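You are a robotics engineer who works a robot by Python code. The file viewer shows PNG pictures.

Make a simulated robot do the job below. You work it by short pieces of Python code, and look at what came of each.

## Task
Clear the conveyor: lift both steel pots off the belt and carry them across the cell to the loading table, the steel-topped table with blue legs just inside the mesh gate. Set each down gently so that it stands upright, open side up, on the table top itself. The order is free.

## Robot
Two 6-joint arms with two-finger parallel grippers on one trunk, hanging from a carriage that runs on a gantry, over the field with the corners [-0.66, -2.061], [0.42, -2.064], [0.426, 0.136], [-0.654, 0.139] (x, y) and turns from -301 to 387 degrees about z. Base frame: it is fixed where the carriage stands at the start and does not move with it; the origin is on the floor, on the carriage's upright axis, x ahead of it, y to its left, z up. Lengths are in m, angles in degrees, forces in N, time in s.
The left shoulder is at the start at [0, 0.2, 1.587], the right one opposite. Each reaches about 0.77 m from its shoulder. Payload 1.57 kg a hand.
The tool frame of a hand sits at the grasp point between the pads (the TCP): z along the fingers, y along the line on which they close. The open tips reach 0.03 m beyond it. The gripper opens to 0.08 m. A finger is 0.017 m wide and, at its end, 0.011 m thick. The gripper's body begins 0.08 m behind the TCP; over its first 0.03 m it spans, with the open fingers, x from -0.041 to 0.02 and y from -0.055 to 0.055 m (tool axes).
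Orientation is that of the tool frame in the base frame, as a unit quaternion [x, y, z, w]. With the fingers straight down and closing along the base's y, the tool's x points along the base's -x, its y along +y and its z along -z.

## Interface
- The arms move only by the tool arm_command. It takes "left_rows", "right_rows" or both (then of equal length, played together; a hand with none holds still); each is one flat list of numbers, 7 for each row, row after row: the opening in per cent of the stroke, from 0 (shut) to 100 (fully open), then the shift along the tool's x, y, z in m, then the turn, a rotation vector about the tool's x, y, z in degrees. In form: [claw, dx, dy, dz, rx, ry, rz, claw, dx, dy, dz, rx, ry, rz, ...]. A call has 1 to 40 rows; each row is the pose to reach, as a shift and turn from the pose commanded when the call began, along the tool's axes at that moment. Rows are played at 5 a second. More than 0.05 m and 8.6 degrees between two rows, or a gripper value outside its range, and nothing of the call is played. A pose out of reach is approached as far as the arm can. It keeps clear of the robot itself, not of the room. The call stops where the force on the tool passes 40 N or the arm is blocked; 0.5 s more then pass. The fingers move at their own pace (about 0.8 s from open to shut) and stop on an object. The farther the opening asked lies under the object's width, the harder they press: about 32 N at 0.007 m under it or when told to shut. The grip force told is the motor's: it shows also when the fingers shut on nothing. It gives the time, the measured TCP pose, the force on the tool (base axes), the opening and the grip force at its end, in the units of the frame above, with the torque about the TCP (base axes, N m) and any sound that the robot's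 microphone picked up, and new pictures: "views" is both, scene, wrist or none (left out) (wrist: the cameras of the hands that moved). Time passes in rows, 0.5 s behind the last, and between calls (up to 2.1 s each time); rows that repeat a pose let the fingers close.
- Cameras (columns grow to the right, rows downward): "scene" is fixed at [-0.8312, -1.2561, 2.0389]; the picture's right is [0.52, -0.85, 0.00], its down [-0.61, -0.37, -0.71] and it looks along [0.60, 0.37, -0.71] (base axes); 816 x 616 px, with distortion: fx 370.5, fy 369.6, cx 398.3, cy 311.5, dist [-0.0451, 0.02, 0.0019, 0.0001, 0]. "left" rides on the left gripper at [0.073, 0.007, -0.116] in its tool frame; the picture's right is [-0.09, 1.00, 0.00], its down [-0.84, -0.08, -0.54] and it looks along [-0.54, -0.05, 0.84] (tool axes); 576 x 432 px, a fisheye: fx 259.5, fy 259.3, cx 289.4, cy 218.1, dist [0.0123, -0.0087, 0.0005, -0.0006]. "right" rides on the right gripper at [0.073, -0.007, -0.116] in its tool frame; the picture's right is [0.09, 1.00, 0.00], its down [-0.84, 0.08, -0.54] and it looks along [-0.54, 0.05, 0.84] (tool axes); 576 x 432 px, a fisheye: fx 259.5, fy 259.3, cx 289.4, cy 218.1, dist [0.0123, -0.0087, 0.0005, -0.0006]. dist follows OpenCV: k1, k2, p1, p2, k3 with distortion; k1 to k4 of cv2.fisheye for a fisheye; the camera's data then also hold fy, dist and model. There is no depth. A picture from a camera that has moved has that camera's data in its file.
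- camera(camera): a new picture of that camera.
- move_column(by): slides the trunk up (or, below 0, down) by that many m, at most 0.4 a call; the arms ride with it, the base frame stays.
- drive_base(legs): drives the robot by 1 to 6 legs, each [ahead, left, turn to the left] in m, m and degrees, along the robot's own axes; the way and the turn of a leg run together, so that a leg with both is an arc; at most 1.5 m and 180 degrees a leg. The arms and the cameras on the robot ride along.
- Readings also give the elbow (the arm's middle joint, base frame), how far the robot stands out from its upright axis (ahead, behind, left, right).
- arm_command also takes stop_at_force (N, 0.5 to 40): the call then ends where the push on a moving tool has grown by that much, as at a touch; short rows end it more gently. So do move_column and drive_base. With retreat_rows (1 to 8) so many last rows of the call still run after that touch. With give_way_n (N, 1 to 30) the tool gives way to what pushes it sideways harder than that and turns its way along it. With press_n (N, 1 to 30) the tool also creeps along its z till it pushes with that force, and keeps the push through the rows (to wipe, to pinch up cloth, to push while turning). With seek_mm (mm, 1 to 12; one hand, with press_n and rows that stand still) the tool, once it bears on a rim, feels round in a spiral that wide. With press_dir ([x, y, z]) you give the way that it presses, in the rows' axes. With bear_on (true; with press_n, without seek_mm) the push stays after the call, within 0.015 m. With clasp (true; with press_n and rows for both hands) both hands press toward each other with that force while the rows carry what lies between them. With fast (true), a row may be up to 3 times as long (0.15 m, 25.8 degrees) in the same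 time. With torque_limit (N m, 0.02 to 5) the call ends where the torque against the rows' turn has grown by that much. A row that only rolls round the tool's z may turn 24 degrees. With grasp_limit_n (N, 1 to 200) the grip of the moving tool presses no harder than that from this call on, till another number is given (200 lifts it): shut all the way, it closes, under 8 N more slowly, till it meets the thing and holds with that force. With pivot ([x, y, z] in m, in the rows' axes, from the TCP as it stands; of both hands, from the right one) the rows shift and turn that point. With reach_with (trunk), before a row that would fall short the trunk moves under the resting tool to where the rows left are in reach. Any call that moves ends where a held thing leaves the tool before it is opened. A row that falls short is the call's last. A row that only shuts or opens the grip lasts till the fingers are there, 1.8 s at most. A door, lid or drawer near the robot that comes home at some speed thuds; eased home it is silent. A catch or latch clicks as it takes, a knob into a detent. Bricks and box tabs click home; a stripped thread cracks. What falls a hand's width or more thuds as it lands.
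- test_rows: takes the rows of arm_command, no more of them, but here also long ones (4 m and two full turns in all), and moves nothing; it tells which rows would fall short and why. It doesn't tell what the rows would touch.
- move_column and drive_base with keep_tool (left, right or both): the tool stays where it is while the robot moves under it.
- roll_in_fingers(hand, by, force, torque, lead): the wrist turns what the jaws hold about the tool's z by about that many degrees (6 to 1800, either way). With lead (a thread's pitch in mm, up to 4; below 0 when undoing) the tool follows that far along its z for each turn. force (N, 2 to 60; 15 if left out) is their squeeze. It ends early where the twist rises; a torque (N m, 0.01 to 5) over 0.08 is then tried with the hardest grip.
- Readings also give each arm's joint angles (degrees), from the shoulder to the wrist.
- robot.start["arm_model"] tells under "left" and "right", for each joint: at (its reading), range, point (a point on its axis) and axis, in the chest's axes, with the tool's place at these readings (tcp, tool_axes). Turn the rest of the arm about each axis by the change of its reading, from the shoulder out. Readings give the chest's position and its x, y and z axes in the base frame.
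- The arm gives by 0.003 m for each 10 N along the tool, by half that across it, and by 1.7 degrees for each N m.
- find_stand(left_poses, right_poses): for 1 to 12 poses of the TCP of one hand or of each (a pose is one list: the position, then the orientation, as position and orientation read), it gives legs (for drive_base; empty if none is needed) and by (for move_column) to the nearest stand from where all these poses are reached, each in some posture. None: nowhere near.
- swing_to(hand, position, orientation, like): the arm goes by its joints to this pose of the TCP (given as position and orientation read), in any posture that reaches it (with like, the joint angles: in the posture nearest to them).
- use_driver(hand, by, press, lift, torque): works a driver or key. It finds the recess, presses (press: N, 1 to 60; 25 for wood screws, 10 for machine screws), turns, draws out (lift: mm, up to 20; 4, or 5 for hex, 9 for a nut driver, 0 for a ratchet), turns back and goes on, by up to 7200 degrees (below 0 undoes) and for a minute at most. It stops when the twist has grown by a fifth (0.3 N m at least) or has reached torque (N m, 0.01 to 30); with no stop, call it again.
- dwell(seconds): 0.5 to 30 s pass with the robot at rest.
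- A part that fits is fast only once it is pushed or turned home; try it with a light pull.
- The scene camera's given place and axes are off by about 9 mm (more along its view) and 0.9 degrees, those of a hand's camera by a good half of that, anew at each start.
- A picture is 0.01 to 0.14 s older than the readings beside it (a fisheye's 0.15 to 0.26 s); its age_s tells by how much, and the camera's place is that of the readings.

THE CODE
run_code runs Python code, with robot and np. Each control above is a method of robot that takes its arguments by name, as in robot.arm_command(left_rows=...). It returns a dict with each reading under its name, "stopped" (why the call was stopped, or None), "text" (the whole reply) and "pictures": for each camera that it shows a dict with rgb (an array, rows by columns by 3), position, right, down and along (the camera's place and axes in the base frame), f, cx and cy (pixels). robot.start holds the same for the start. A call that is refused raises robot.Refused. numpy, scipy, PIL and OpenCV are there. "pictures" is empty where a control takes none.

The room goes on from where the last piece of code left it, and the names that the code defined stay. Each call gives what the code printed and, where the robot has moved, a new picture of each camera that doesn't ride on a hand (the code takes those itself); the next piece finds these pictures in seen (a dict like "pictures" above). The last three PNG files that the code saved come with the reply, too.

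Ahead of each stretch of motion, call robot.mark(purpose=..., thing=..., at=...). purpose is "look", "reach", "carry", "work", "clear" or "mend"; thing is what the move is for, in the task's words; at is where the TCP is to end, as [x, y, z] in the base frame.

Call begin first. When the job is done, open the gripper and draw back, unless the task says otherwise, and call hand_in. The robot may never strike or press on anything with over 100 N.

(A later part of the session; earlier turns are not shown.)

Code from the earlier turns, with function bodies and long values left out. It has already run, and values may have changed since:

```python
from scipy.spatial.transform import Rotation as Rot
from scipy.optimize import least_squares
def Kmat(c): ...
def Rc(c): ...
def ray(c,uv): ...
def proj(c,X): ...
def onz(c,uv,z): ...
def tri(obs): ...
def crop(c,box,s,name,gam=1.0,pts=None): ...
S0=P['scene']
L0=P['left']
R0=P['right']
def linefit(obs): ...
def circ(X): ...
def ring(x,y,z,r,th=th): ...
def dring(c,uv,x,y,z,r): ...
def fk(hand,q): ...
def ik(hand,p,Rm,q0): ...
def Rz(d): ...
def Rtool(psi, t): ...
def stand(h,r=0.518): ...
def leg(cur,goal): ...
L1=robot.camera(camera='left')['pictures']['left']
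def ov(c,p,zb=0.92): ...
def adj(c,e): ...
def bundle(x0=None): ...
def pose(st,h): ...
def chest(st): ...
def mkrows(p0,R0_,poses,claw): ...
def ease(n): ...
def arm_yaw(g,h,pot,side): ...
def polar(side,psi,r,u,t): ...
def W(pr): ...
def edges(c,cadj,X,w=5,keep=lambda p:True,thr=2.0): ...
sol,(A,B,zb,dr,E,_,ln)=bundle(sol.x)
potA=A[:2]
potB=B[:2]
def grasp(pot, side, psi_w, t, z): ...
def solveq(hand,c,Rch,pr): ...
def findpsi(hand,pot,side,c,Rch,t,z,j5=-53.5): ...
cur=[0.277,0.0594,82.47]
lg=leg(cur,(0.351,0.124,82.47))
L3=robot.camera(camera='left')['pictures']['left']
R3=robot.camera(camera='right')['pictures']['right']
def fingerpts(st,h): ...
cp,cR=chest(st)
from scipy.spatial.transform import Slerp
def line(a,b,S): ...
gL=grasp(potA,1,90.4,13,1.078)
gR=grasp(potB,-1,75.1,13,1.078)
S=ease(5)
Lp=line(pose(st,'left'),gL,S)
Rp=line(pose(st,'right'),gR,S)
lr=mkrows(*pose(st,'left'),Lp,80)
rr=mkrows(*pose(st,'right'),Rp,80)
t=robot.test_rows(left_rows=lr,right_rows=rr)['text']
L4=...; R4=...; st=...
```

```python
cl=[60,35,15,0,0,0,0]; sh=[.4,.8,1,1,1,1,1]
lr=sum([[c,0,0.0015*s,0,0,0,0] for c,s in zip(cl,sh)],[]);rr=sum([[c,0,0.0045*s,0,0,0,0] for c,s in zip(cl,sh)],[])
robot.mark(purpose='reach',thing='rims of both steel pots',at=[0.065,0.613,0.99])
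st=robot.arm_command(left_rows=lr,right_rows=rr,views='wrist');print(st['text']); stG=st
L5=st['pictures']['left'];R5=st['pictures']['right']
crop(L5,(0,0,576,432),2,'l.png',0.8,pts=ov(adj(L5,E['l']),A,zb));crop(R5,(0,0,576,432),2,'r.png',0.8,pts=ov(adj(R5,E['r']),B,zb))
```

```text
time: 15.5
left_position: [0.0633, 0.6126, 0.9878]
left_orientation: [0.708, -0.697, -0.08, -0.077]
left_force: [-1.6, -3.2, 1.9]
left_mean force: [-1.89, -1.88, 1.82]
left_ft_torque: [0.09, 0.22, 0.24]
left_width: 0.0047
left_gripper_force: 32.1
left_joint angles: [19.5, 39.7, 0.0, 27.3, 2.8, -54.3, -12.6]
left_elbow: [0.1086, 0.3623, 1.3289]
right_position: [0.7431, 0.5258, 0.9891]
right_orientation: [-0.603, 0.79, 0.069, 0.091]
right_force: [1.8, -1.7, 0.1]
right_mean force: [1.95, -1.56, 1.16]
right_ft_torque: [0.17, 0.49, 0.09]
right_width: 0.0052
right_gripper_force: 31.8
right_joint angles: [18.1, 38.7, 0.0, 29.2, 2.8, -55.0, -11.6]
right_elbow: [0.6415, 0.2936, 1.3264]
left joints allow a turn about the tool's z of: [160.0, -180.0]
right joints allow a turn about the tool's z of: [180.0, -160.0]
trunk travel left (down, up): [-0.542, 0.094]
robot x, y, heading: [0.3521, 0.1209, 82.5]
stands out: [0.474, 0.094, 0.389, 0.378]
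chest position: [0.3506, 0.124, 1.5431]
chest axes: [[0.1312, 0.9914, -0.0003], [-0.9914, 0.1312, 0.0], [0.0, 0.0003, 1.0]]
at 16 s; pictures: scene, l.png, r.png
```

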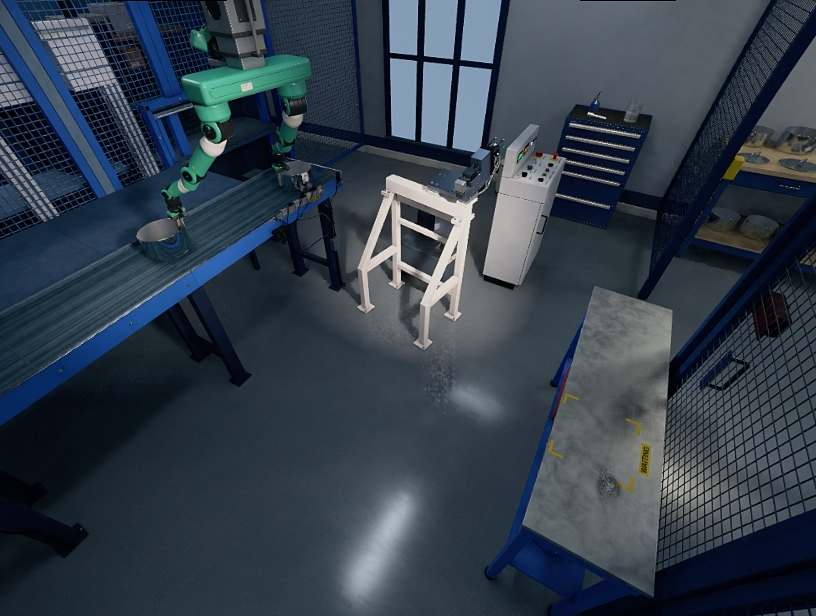

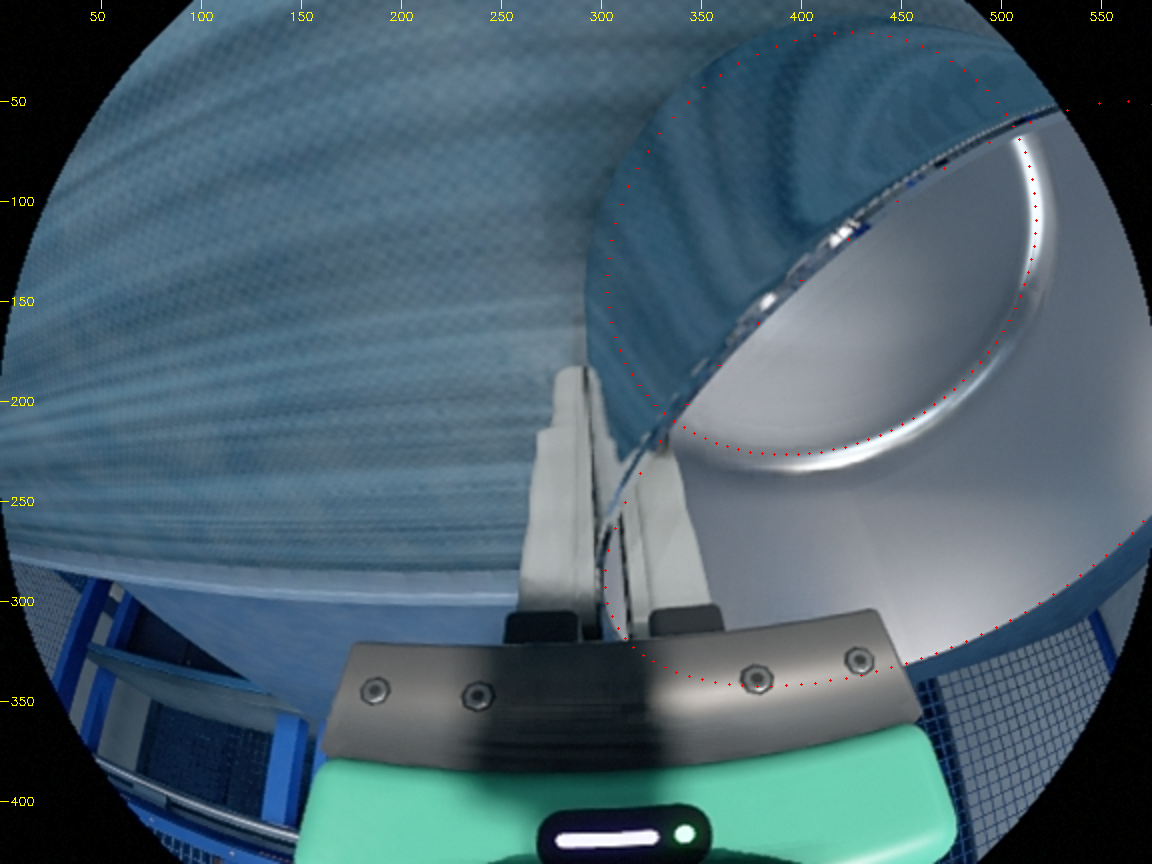

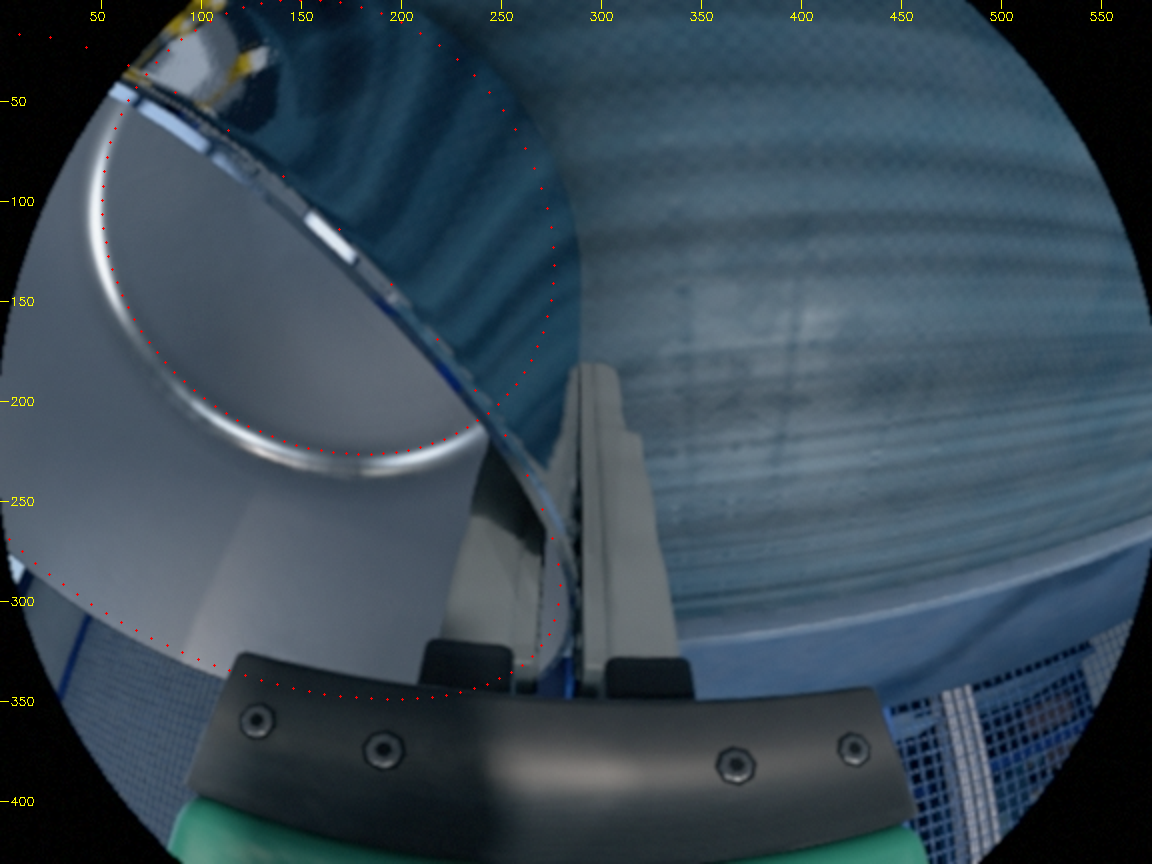

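```python
robot.mark(purpose='carry',thing='both steel pots',at=[0.063,0.613,1.08])
st=robot.move_column(by=0.092);print(st['text'])
L6=robot.camera(camera='left')['pictures']['left'];R6=robot.camera(camera='right')['pictures']['right']
crop(L6,(0,0,576,432),2,'l.png',0.8,pts=ov(adj(L5,E['l']),A,zb));crop(R6,(0,0,576,432),2,'r.png',0.8,pts=ov(adj(R5,E['r']),B,zb))
S6=robot.camera(camera='scene')['pictures']['scene'];crop(S6,(110,110,360,290),5,'s.png',0.7)
```

```text
time: 17.4
left_position: [0.0655, 0.6112, 1.0834]
left_orientation: [0.705, -0.701, -0.077, -0.082]
left_force: [-0.2, -0.4, -10.7]
left_ft_torque: [0.11, -1.1, -0.04]
left_width: 0.0049
left_gripper_force: 31.8
left_joint angles: [19.7, 39.0, 0.0, 28.5, 3.6, -55.1, -13.6]
left_elbow: [0.1066, 0.3598, 1.4252]
right_position: [0.7428, 0.5233, 1.0812]
right_orientation: [-0.604, 0.789, 0.072, 0.088]
right_force: [0.7, -0.4, -9.9]
right_ft_torque: [0.43, 1.01, -0.05]
right_width: 0.0067
right_gripper_force: 31.8
right_joint angles: [18.2, 38.6, 0.0, 29.1, 3.5, -55.0, -12.3]
right_elbow: [0.6446, 0.2912, 1.4211]
trunk travel left (down, up): [-0.634, 0.002]
robot x, y, heading: [0.3521, 0.1209, 82.5]
stands out: [0.472, 0.094, 0.388, 0.377]
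chest position: [0.3504, 0.1239, 1.6367]
chest axes: [[0.1312, 0.9914, -0.0009], [-0.9914, 0.1312, -0.0001], [0.0, 0.0009, 1.0]]
at 17 s; pictures: scene, l.png, r.png, s.png
```

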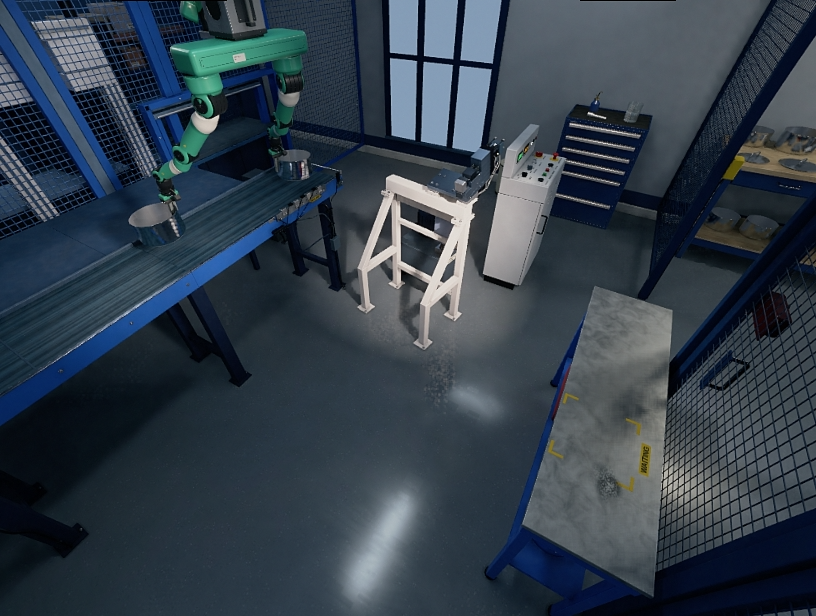

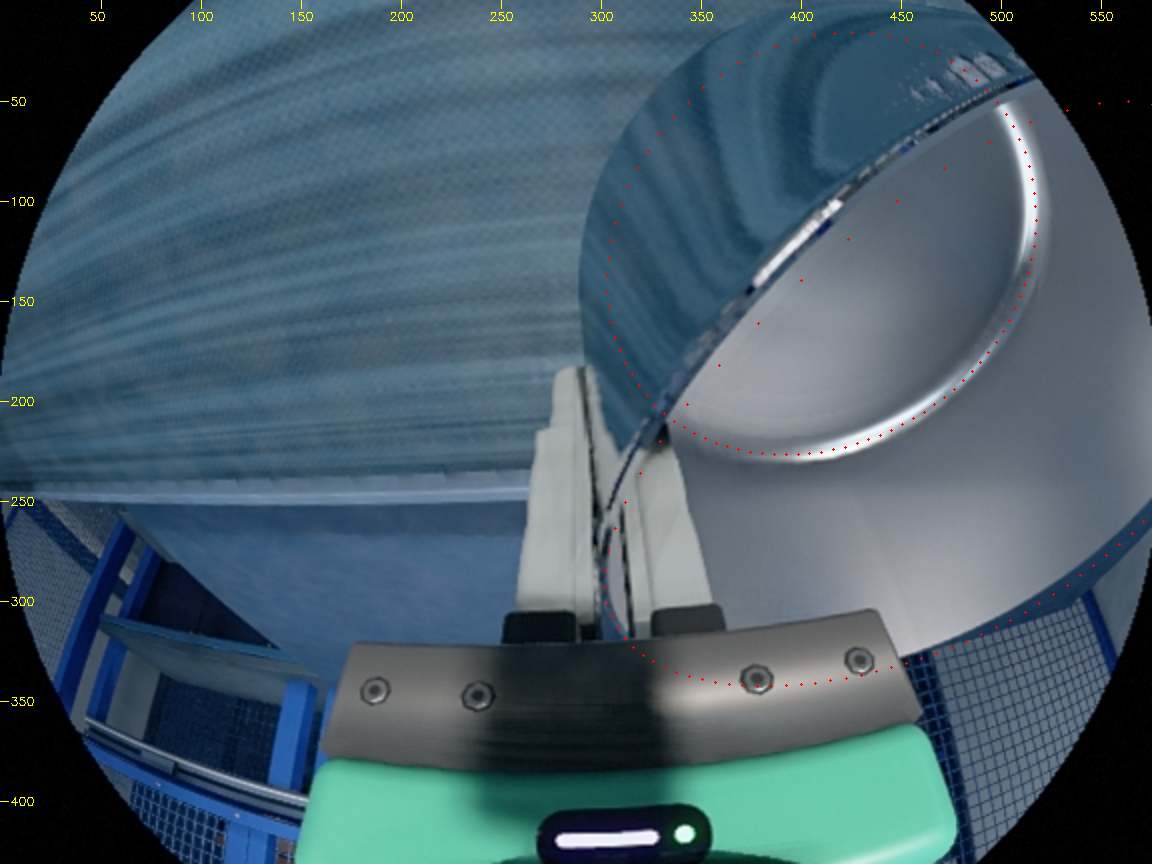

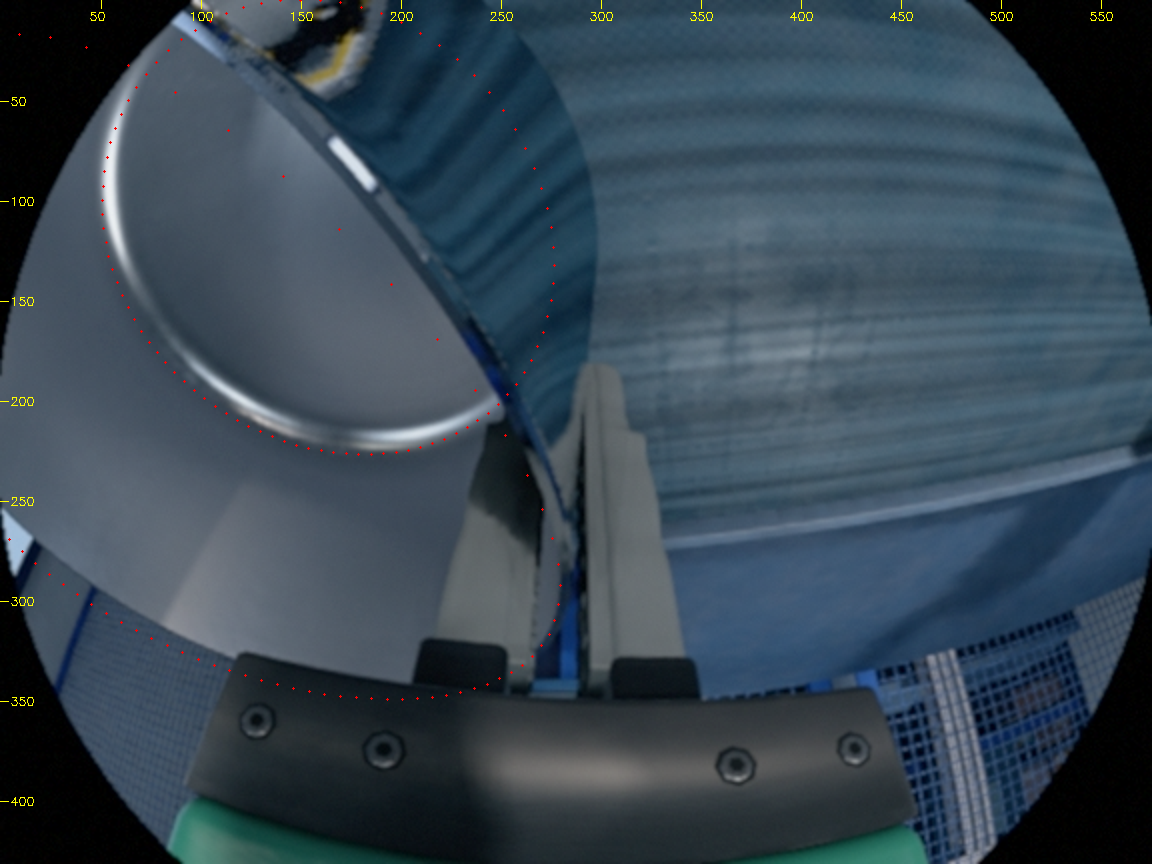

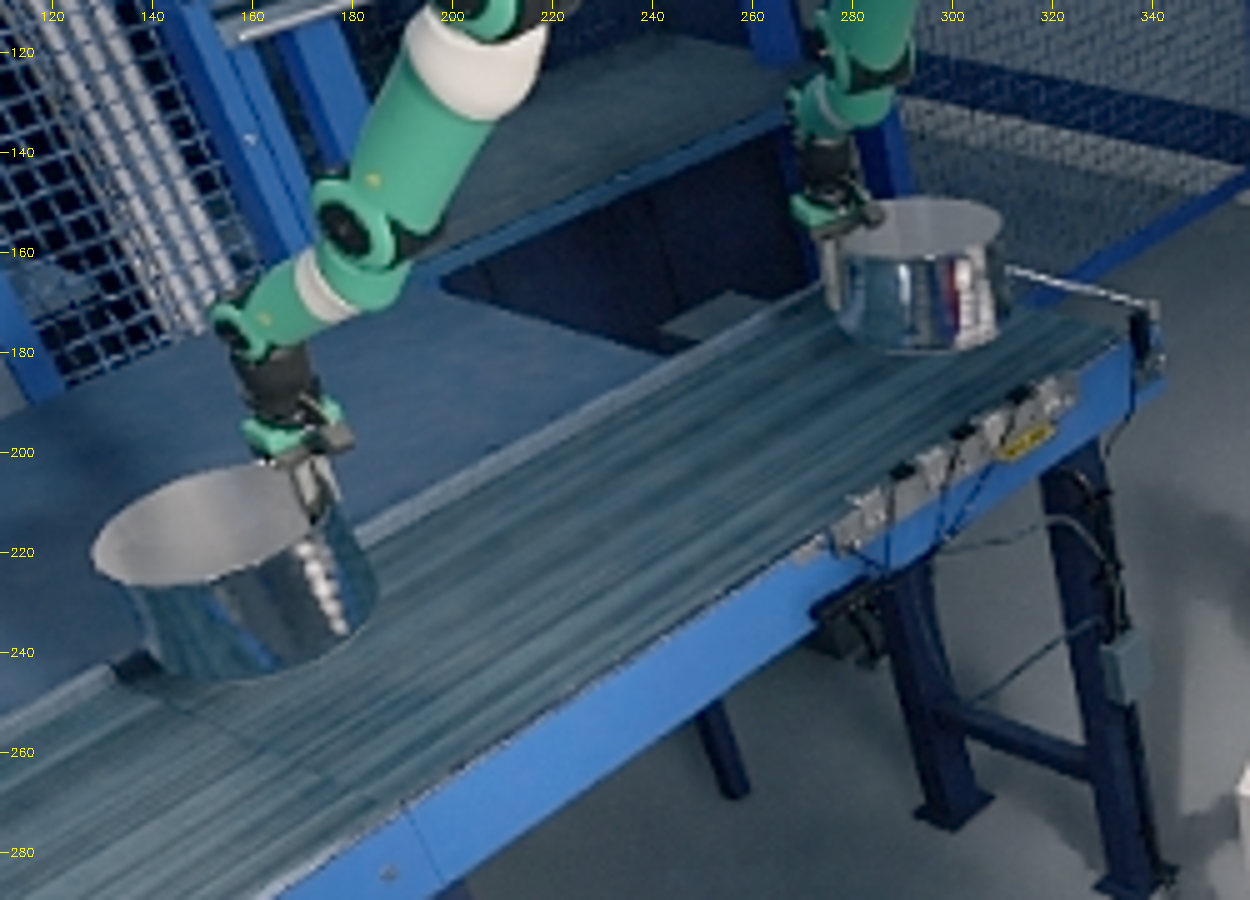

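```python
L7=robot.camera(camera='left')['pictures']['left'];r_=robot.camera(camera='right');R7=r_['pictures']['right'];print(r_.get('time'),r_.get('right_width'))
crop(L7,(270,0,576,345),3,'l.png',0.8);crop(R7,(0,0,320,355),3,'r.png',0.7)
crop(S6,(115,185,200,255),12,'s.png',0.7)
print(np.abs(R7['rgb'].astype(float)-R6['rgb']).mean())
```

```text
None None
3.4150363833161865
at 17 s; pictures: l.png, r.png, s.png
```

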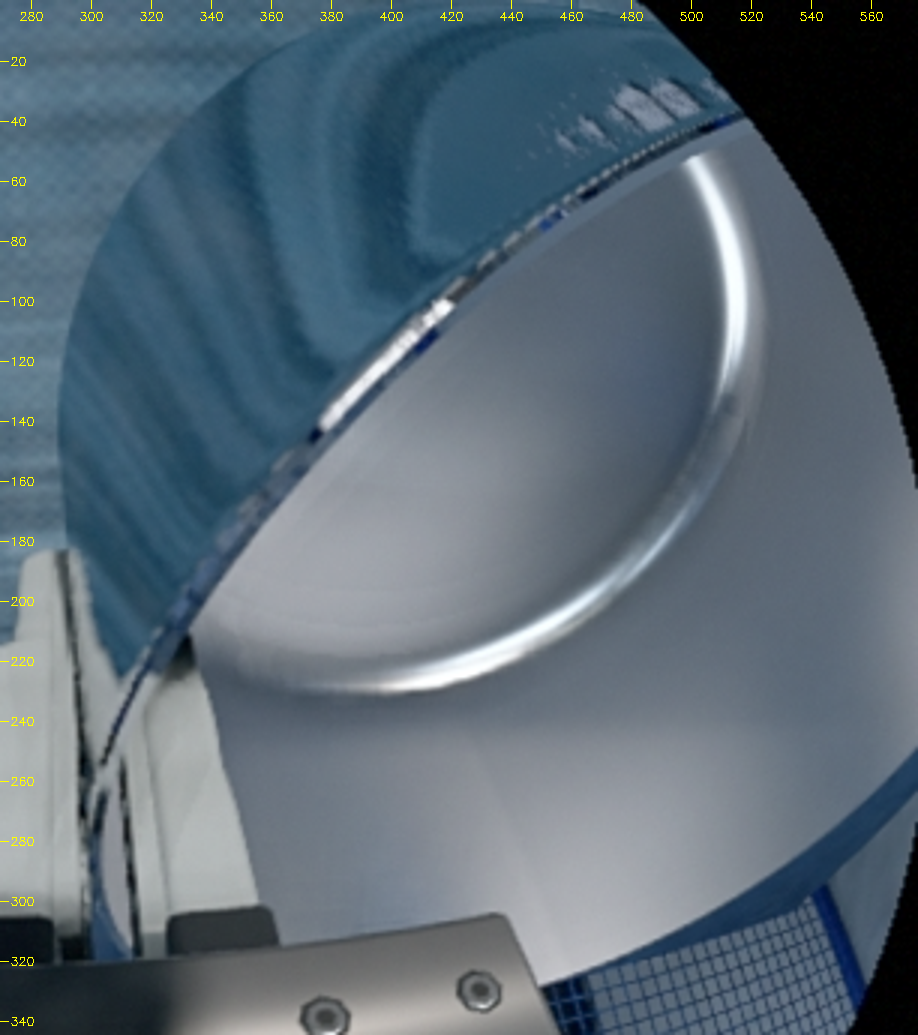

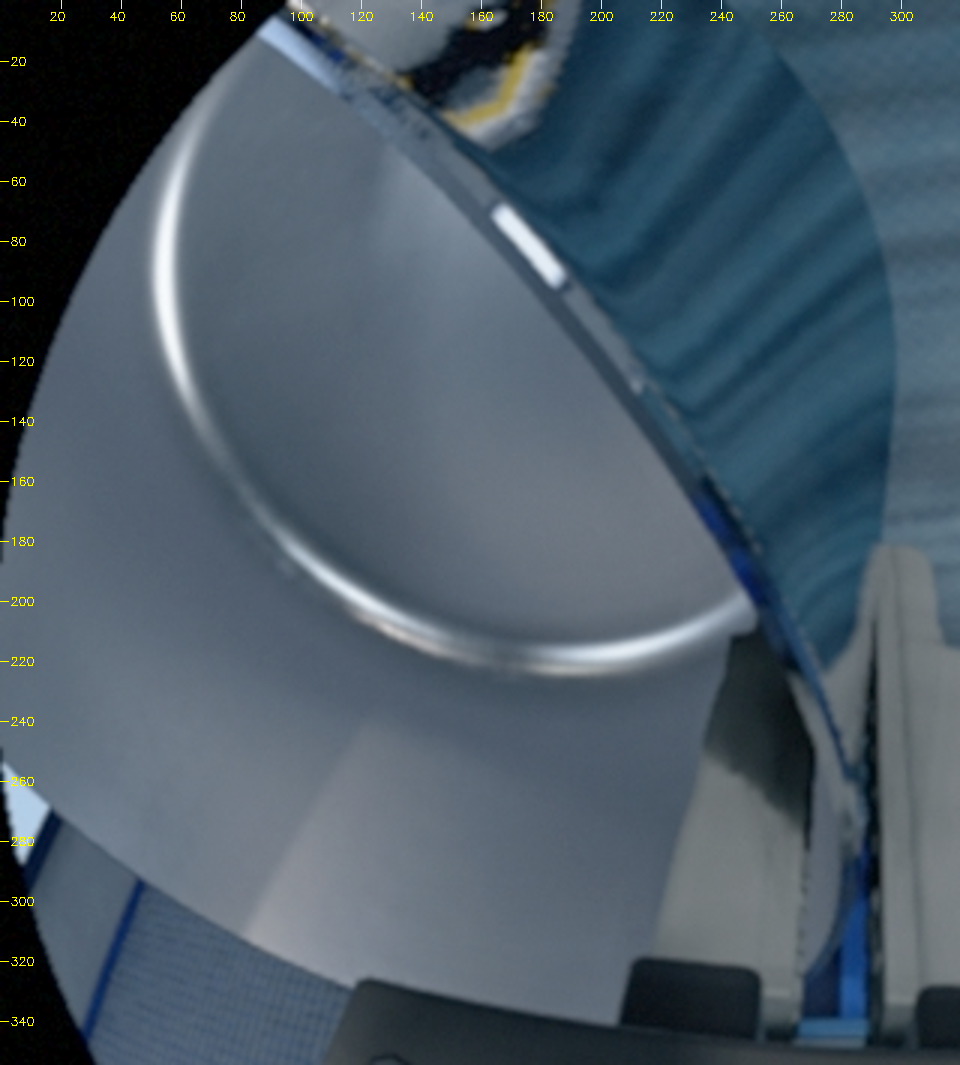

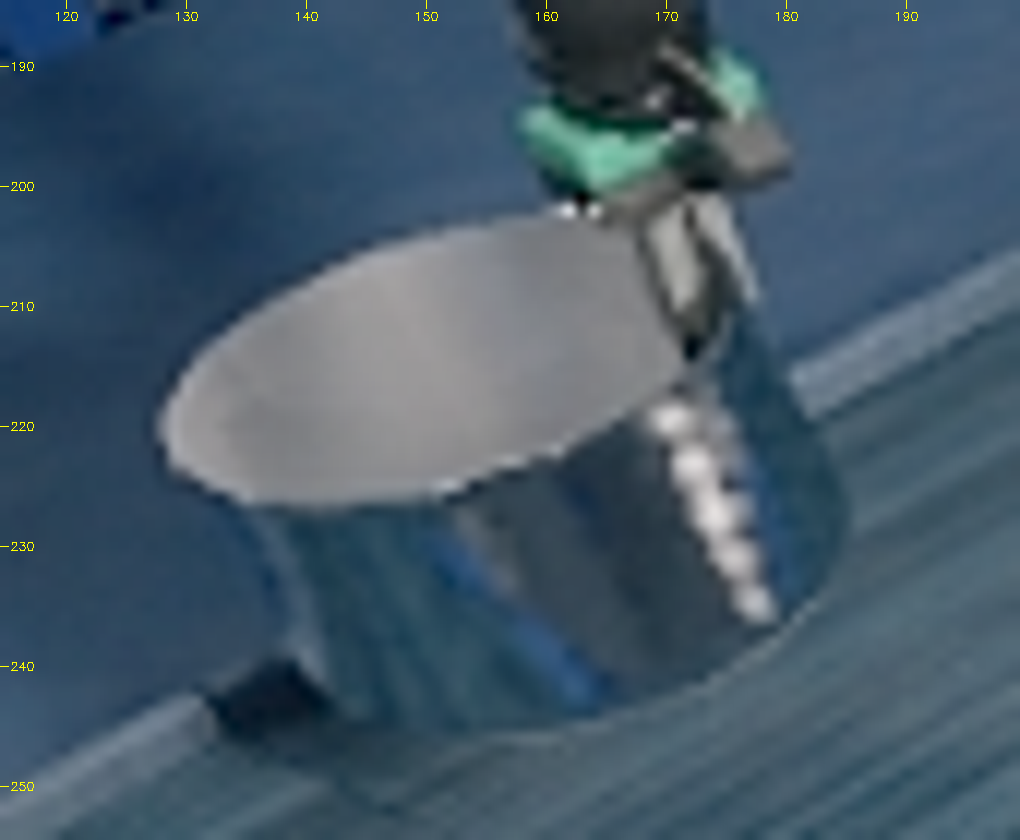

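```python
def ring3(p,r,dz):
    R=Rot.from_rotvec([p[3],p[4],0]).as_matrix(); return np.array(p[:3])+ring(0,0,dz,r)@R.T
def dcurve(c,uv,X):
    q=proj(c,X); a=q[:-1];ab=q[1:]-a; out=[]
    for p in np.array(uv,float):
        t=np.clip(((p-a)*ab).sum(1)/(ab**2).sum(1),0,1); d=np.linalg.norm(a+t[:,None]*ab-p,axis=1); i=d.argmin()
        out.append(d[i]*np.sign(ab[i,0]*(p-a[i])[1]-ab[i,1]*(p-a[i])[0]))
    return np.array(out)
def potfit(c,rim,hl,x0,hp=None):
    def f(x):
        h=hp if hp is not None else x[5:7]
        return np.r_[dcurve(c,rim,ring3(x,0.1108,0)),dcurve(c,hl,ring3(x,h[0],h[1]))*.7]
    s=least_squares(f,x0 if hp is not None else np.r_[x0,0.104,-0.113],x_scale=0.01); return s.x,np.sqrt((s.fun**2).mean())
rL4=[(525,57),(490,73),(460,92),(432,116),(395,149),(360,190),(335,222),(315,262),(309,290),(315,313),(460,330),(500,316),(540,290),(572,263)];hL4=[(514,68),(521,88),(522,110),(519,140),(500,178),(470,207),(440,222),(410,231)]
rR4=[(75,28),(105,47),(140,75),(175,107),(210,145),(245,190),(272,228),(288,265),(293,295),(288,320),(5,277),(45,306),(80,324),(110,336)];hR4=[(65,42),(52,75),(47,103),(52,135),(70,172),(100,203),(130,222),(160,230),(235,215)]
rL7=[(510,40),(480,54),(450,75),(420,101),(390,130),(360,164),(335,194),(315,228),(303,258),(302,280),(305,303),(312,317),(452,327.5),(480,319),(510,304),(540,283),(572,251)];hL7=[(501,53),(511,75),(515,100),(512,130),(497,168),(470,197),(440,216),(410,227),(380,229)]
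rR7=[(92,7),(120,34),(150,59),(175,86),(205,122),(235,167),(258,203),(275,240),(281,275),(279,300),(274,316),(2,255),(20,273),(45,293),(80,312),(115,328)];hR7=[(68,35),(57,65),(54,90),(58,120),(72,150),(97,182),(125,202),(160,216),(190,218),(220,213),(245,201)]
def show(n,x,e): print(n,x[:3],'tilt',np.degrees(x[3:5]).round(1),x[5:],round(e,2))
xl,e=potfit(adj(L4,E['l']),rL4,hL4,np.r_[A[:3],0,0]);show('L4',xl,e)
xr,e=potfit(adj(R4,E['r']),rR4,hR4,np.r_[B[:3],0,0]);show('R4',xr,e)
yl,e=potfit(adj(L7,E['l']),rL7,hL7,np.r_[A[:2],1.13,0,0],xl[5:]);show('L7',yl,e)
yr,e=potfit(adj(R7,E['r']),rR7,hR7,np.r_[B[:2],1.13,0,0],xr[5:]);show('R7',yr,e)
print('lowest',ring3(yl,.105,-.121)[:,2].min(),ring3(yr,.105,-.121)[:,2].min())
Sa=adj(S0,E['s'])
print('feet',onz(Sa,[(490,573),(554,383),(554,610)],0.01))
for z in (0.7,0.75,0.8,0.85): print(z,onz(Sa,[(521.5,524),(594,285.5),(672,310),(653,597)],z).round(3)[:,:2].tolist())
print('fence posts',onz(Sa,[(643,297),(550,615)],0))
crop(L0,(0,130,90,280),7,'a.png',0.7);crop(R0,(0,130,90,250),7,'b.png',0.7);crop(S0,(620,180,816,616),3,'c.png',0.6)
```

```text
L4 [-0.0441  0.6104  1.0402] tilt [0.8 0. ] [ 0.1047 -0.1184] 0.56
R4 [0.85   0.4923 1.044 ] tilt [-0.3  0.1] [ 0.0972 -0.1103] 0.63
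L7 [-0.0419  0.6038  1.1305] tilt [ 0.9 -1.8] [] 0.9
R7 [0.8473 0.4834 1.1296] tilt [-0.   3.3] [] 1.2
lowest 1.0058510504413942 1.0027755371084488
feet [[-0.338  -1.441   0.01  ]
 [ 0.8541 -1.4426  0.01  ]
 [-0.3291 -1.7288  0.01  ]]
0.7 [[-0.327, -1.422], [1.043, -1.423], [1.042, -1.813], [-0.327, -1.812]]
0.75 [[-0.346, -1.416], [0.973, -1.416], [0.972, -1.793], [-0.346, -1.792]]
0.8 [[-0.365, -1.41], [0.903, -1.41], [0.902, -1.772], [-0.365, -1.771]]
0.85 [[-0.384, -1.404], [0.833, -1.404], [0.832, -1.751], [-0.384, -1.751]]
fence posts [[ 2.0737 -1.8863  0.    ]
 [-0.3523 -1.7202  0.    ]]
at 17 s; pictures: a.png, b.png, c.png
```

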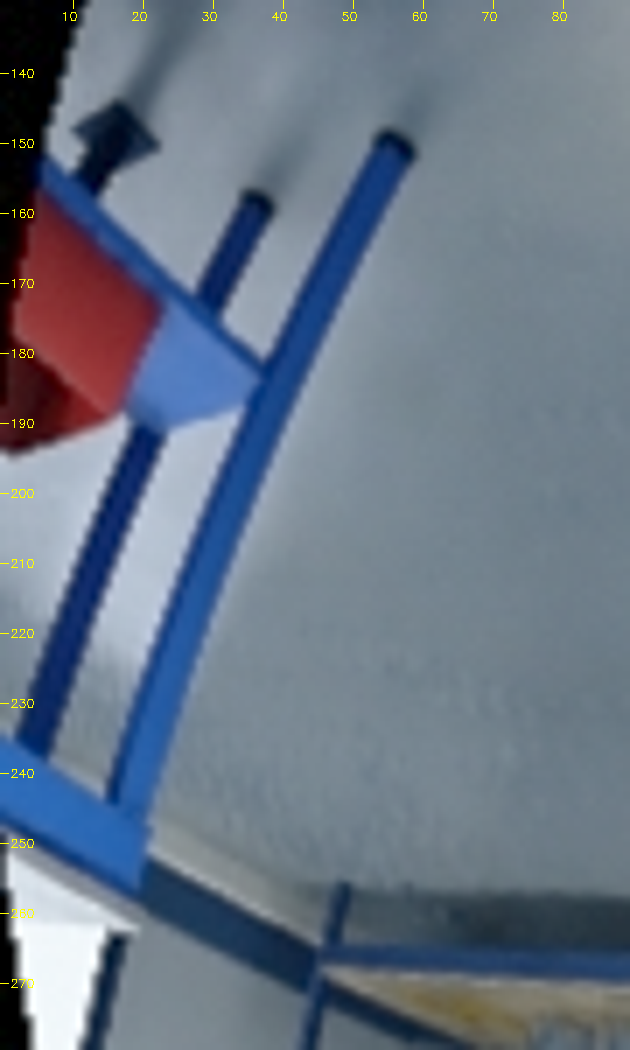

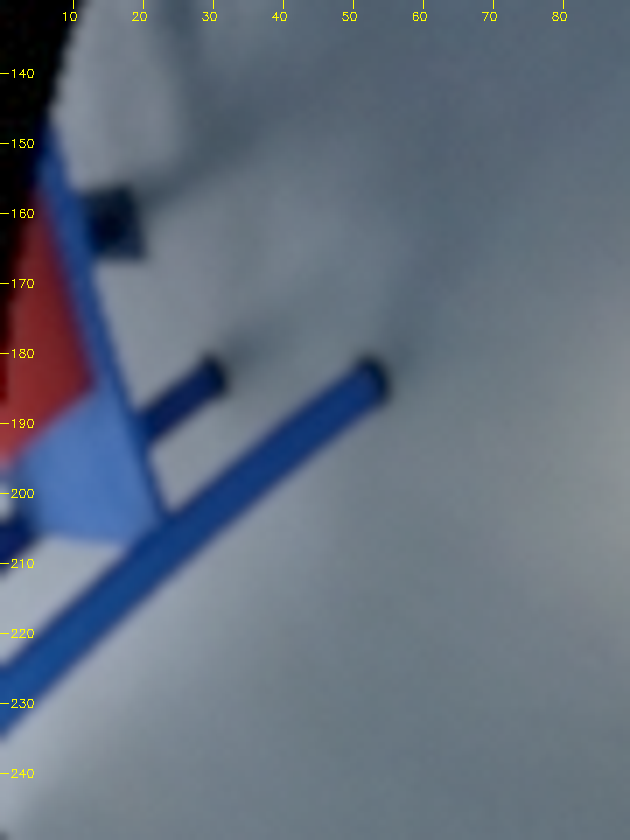

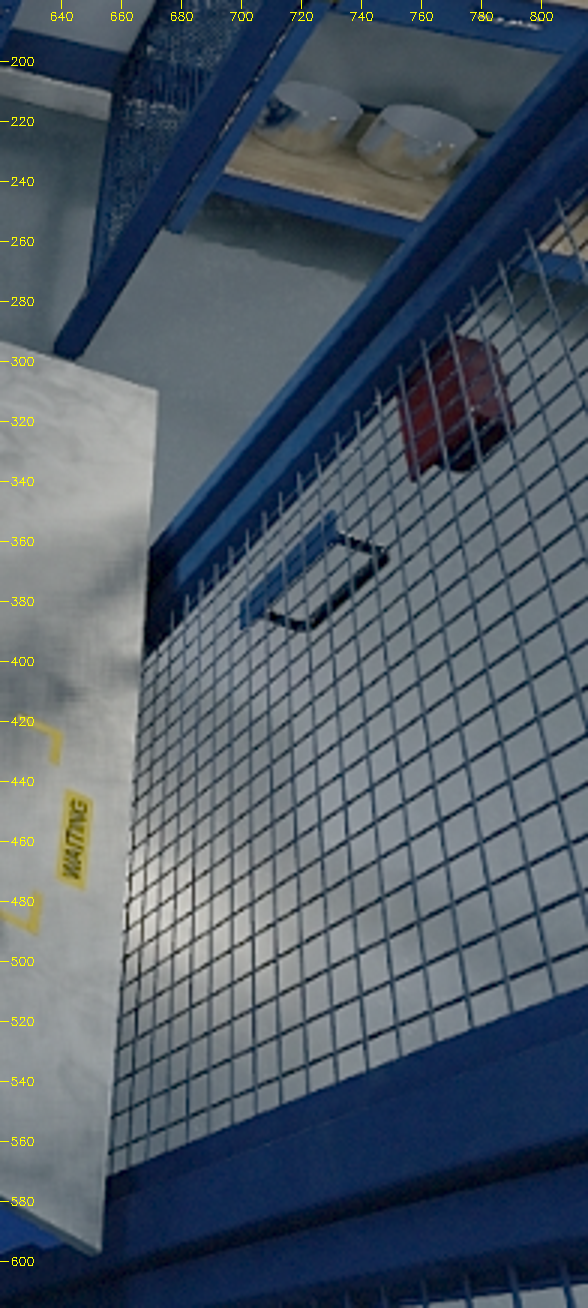

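```python
print(tri([(Sa,(594,285.5)),(adj(L0,E['l']),(19.5,262.5))]))
print('post',tri([(adj(R0,E['r']),(15.5,161.5)),(adj(L0,E['l']),(16,149.5))])[0],onz(adj(R0,E['r']),[(15.5,161.5)],0),onz(adj(L0,E['l']),[(16,149.5)],0))
print('marks',onz(Sa,[(565,392.5),(641,422),(632,490.5),(548,452)],0.81))
stL=st
def potT(y): return np.array(y[:3]),Rot.from_rotvec([y[3],y[4],0]).as_matrix()
yl2=yl.copy(); yl2[3]-=np.radians(0.6); yr2=yr.copy(); yr2[3]+=np.radians(0.3)
INH={}
for h,y in(('left',yl2),('right',yr2)):
    p,R=pose(stL,h); c_,Rp_=potT(y); INH[h]=(R.T@(c_-p),R.T@Rp_[:,2])
cp,cR=chest(stL)
loc={h:cR.T@(np.array(y[:3])-cp) for h,y in(('left',yl),('right',yr))};print(loc)
# placing posture in chest axes: pot level
def placepose(h,side,psi,r,u):
    p,R=pose(stL,h); p=cR.T@(p-cp);R=cR.T@R
    d=p[:2]-[0,.1996*side]; psi0=np.degrees(np.arctan2(d[1],d[0]))
    R=Rz(psi-psi0)@R; ax=R@INH[h][1]; v=np.cross(ax,[0,0,1]); R=Rot.from_rotvec(v/np.linalg.norm(v)*np.arcsin(np.linalg.norm(v))).as_matrix()@R
    p=polar(side,psi,r,u,0)[0]
    return p,R
for r,u in((0.42,0.60),(0.40,0.615),(0.39,0.62),(0.38,0.63)):
  for h,side in(('left',1),('right',-1)):
    pr=placepose(h,side,-2*side,r,u); print(r,u,h,ik(h,*pr,[0,25,0,40,0,-50,0])[0].round(1),pr[0]+pr[1]@INH[h][0])
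```

```text
(array([ 0.894 , -1.4094,  0.8076]), [array([ 0. , -0.2]), array([-0.1, -0.2])])
post [ 0.6803 -1.8453  0.0198] [[ 0.6855 -1.8882  0.    ]] [[ 0.6928 -1.8738  0.    ]]
marks [[ 0.166  -1.4186  0.81  ]
 [ 0.1743 -1.6906  0.81  ]
 [-0.1013 -1.6885  0.81  ]
 [-0.1052 -1.421   0.81  ]]
{'left': array([ 0.4248,  0.4519, -0.5058]), 'right': array([ 0.422 , -0.4454, -0.5068])}
0.42 0.6 left [ -1.4  27.9   0.   37.5   1.4 -52.8 -11.8] [ 0.4361  0.2898 -0.5496]
0.42 0.6 right [ -2.3  26.2   0.   40.2  -0.7 -52.5  -9.2] [ 0.4296 -0.2936 -0.5456]
0.4 0.615 left [ -1.4  24.    0.   40.2   1.4 -51.6 -11.9] [ 0.4161  0.2905 -0.5646]
0.4 0.615 right [ -2.3  22.5   0.   42.5  -0.7 -51.1  -9.1] [ 0.4096 -0.2943 -0.5606]
0.39 0.62 left [ -1.4  21.7   0.   42.7   1.4 -51.9 -11.9] [ 0.4061  0.2908 -0.5696]
0.39 0.62 right [ -2.3  20.4   0.   44.8  -0.7 -51.2  -9.1] [ 0.3996 -0.2946 -0.5656]
0.38 0.63 left [ -1.4  20.7   0.   41.5   1.4 -49.7 -12. ] [ 0.3961  0.2912 -0.5796]
0.38 0.63 right [ -2.3  19.3   0.   43.5  -0.7 -49.   -9.1] [ 0.3896 -0.295  -0.5756]
at 17 s; pictures: none, as the robot has not moved
```

```python
c0=(0.3506,0.124,82.46); c2=(0.325,-1.172,270.0); c1=((c0[0]+c2[0])/2,(c0[1]+c2[1])/2,(c0[2]+c2[2])/2)
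legs=[leg(c0,c1),leg(c1,c2)];print(legs)
x=np.array(c0);tr=[]
for l in legs:
    for i in range(200):
        x[:2]+=Rz(x[2]+l[2]/400)[:2,:2]@np.array(l[:2])/200; x[2]+=l[2]/200
        tr.append(np.r_[x,x[:2]+Rz(x[2])[:2,:2]@loc['left'][:2],x[:2]+Rz(x[2])[:2,:2]@loc['right'][:2]])
tr=np.array(tr);print(tr[::40].round(2),tr[-1].round(3),tr.min(0).round(2),tr.max(0).round(2))
if tr[:,[4,6]].min()>-1.68 and tr[:,[3,5]].min()>-0.6:
    robot.mark(purpose='carry',thing='both steel pots to the loading table',at=[0.51,-1.57,0.88])
    st=robot.drive_base(legs=legs);print(st['text'])
    L8=robot.camera(camera='left')['pictures']['left'];R8=robot.camera(camera='right')['pictures']['right']
    crop(L8,(0,0,576,432),2,'l.png',0.8,pts=rL7+hL7);crop(R8,(0,0,576,432),2,'r.png',0.8,pts=rR7+hR7)
```

```text
[[-0.5526559371487442, 0.47162290054717176, 93.77], [0.5069402496367784, 0.5204501210341724, 93.77000000000001]]
[[  0.35   0.12  82.93  -0.05   0.6    0.84   0.49]
 [  0.26   0.01 101.68  -0.27   0.33   0.61   0.51]
 [  0.21  -0.13 120.44  -0.39   0.01   0.38   0.46]
 [  0.21  -0.27 139.19  -0.41  -0.34   0.18   0.34]
 [  0.25  -0.41 157.94  -0.31  -0.67   0.03   0.16]
 [  0.34  -0.53 176.7   -0.11  -0.95  -0.06  -0.06]
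 [  0.25  -0.64 195.45  -0.04  -1.19  -0.28  -0.32]
 [  0.2   -0.78 214.21   0.1   -1.39  -0.4   -0.65]
 [  0.2   -0.92 232.96   0.3   -1.53  -0.41  -0.99]
 [  0.24  -1.06 251.71   0.54  -1.6   -0.31  -1.32]] [  0.325  -1.172 270.      0.777  -1.597  -0.12   -1.594] [ 0.19 -1.17 82.93 -0.42 -1.61 -0.42 -1.59] [  0.35   0.12 270.     0.78   0.6    0.84   0.51]
time: 26.8
left_position: [0.683, -1.6159, 1.0818]
left_orientation: [0.647, 0.754, -0.076, 0.083]
left_force: [0.4, 0.2, -11.8]
left_ft_torque: [-0.28, 1.15, 0.01]
left_width: 0.0049
left_gripper_force: 31.5
left_joint angles: [19.7, 39.2, 0.0, 27.8, 3.6, -54.5, -13.3]
left_elbow: [0.6064, -1.3737, 1.4225]
right_position: [0.0016, -1.6263, 1.0805]
right_orientation: [0.744, 0.659, -0.083, 0.077]
right_force: [-0.2, -0.1, -10.7]
right_ft_torque: [-0.34, -1.13, 0.0]
right_width: 0.0066
right_gripper_force: 32.2
right_joint angles: [18.1, 38.9, 0.0, 28.1, 3.3, -54.4, -12.1]
right_elbow: [0.0684, -1.3803, 1.4223]
trunk travel left (down, up): [-0.637, -0.001]
robot x, y, heading: [0.3312, -1.1726, -89.4]
stands out: [0.472, 0.094, 0.388, 0.376]
chest position: [0.3331, -1.1735, 1.6372]
chest axes: [[0.0105, -0.9999, -0.001], [0.9999, 0.0105, 0.0], [0.0, -0.001, 1.0]]
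cut short: leg 1, 2
at 27 s; pictures: scene, l.png, r.png
```

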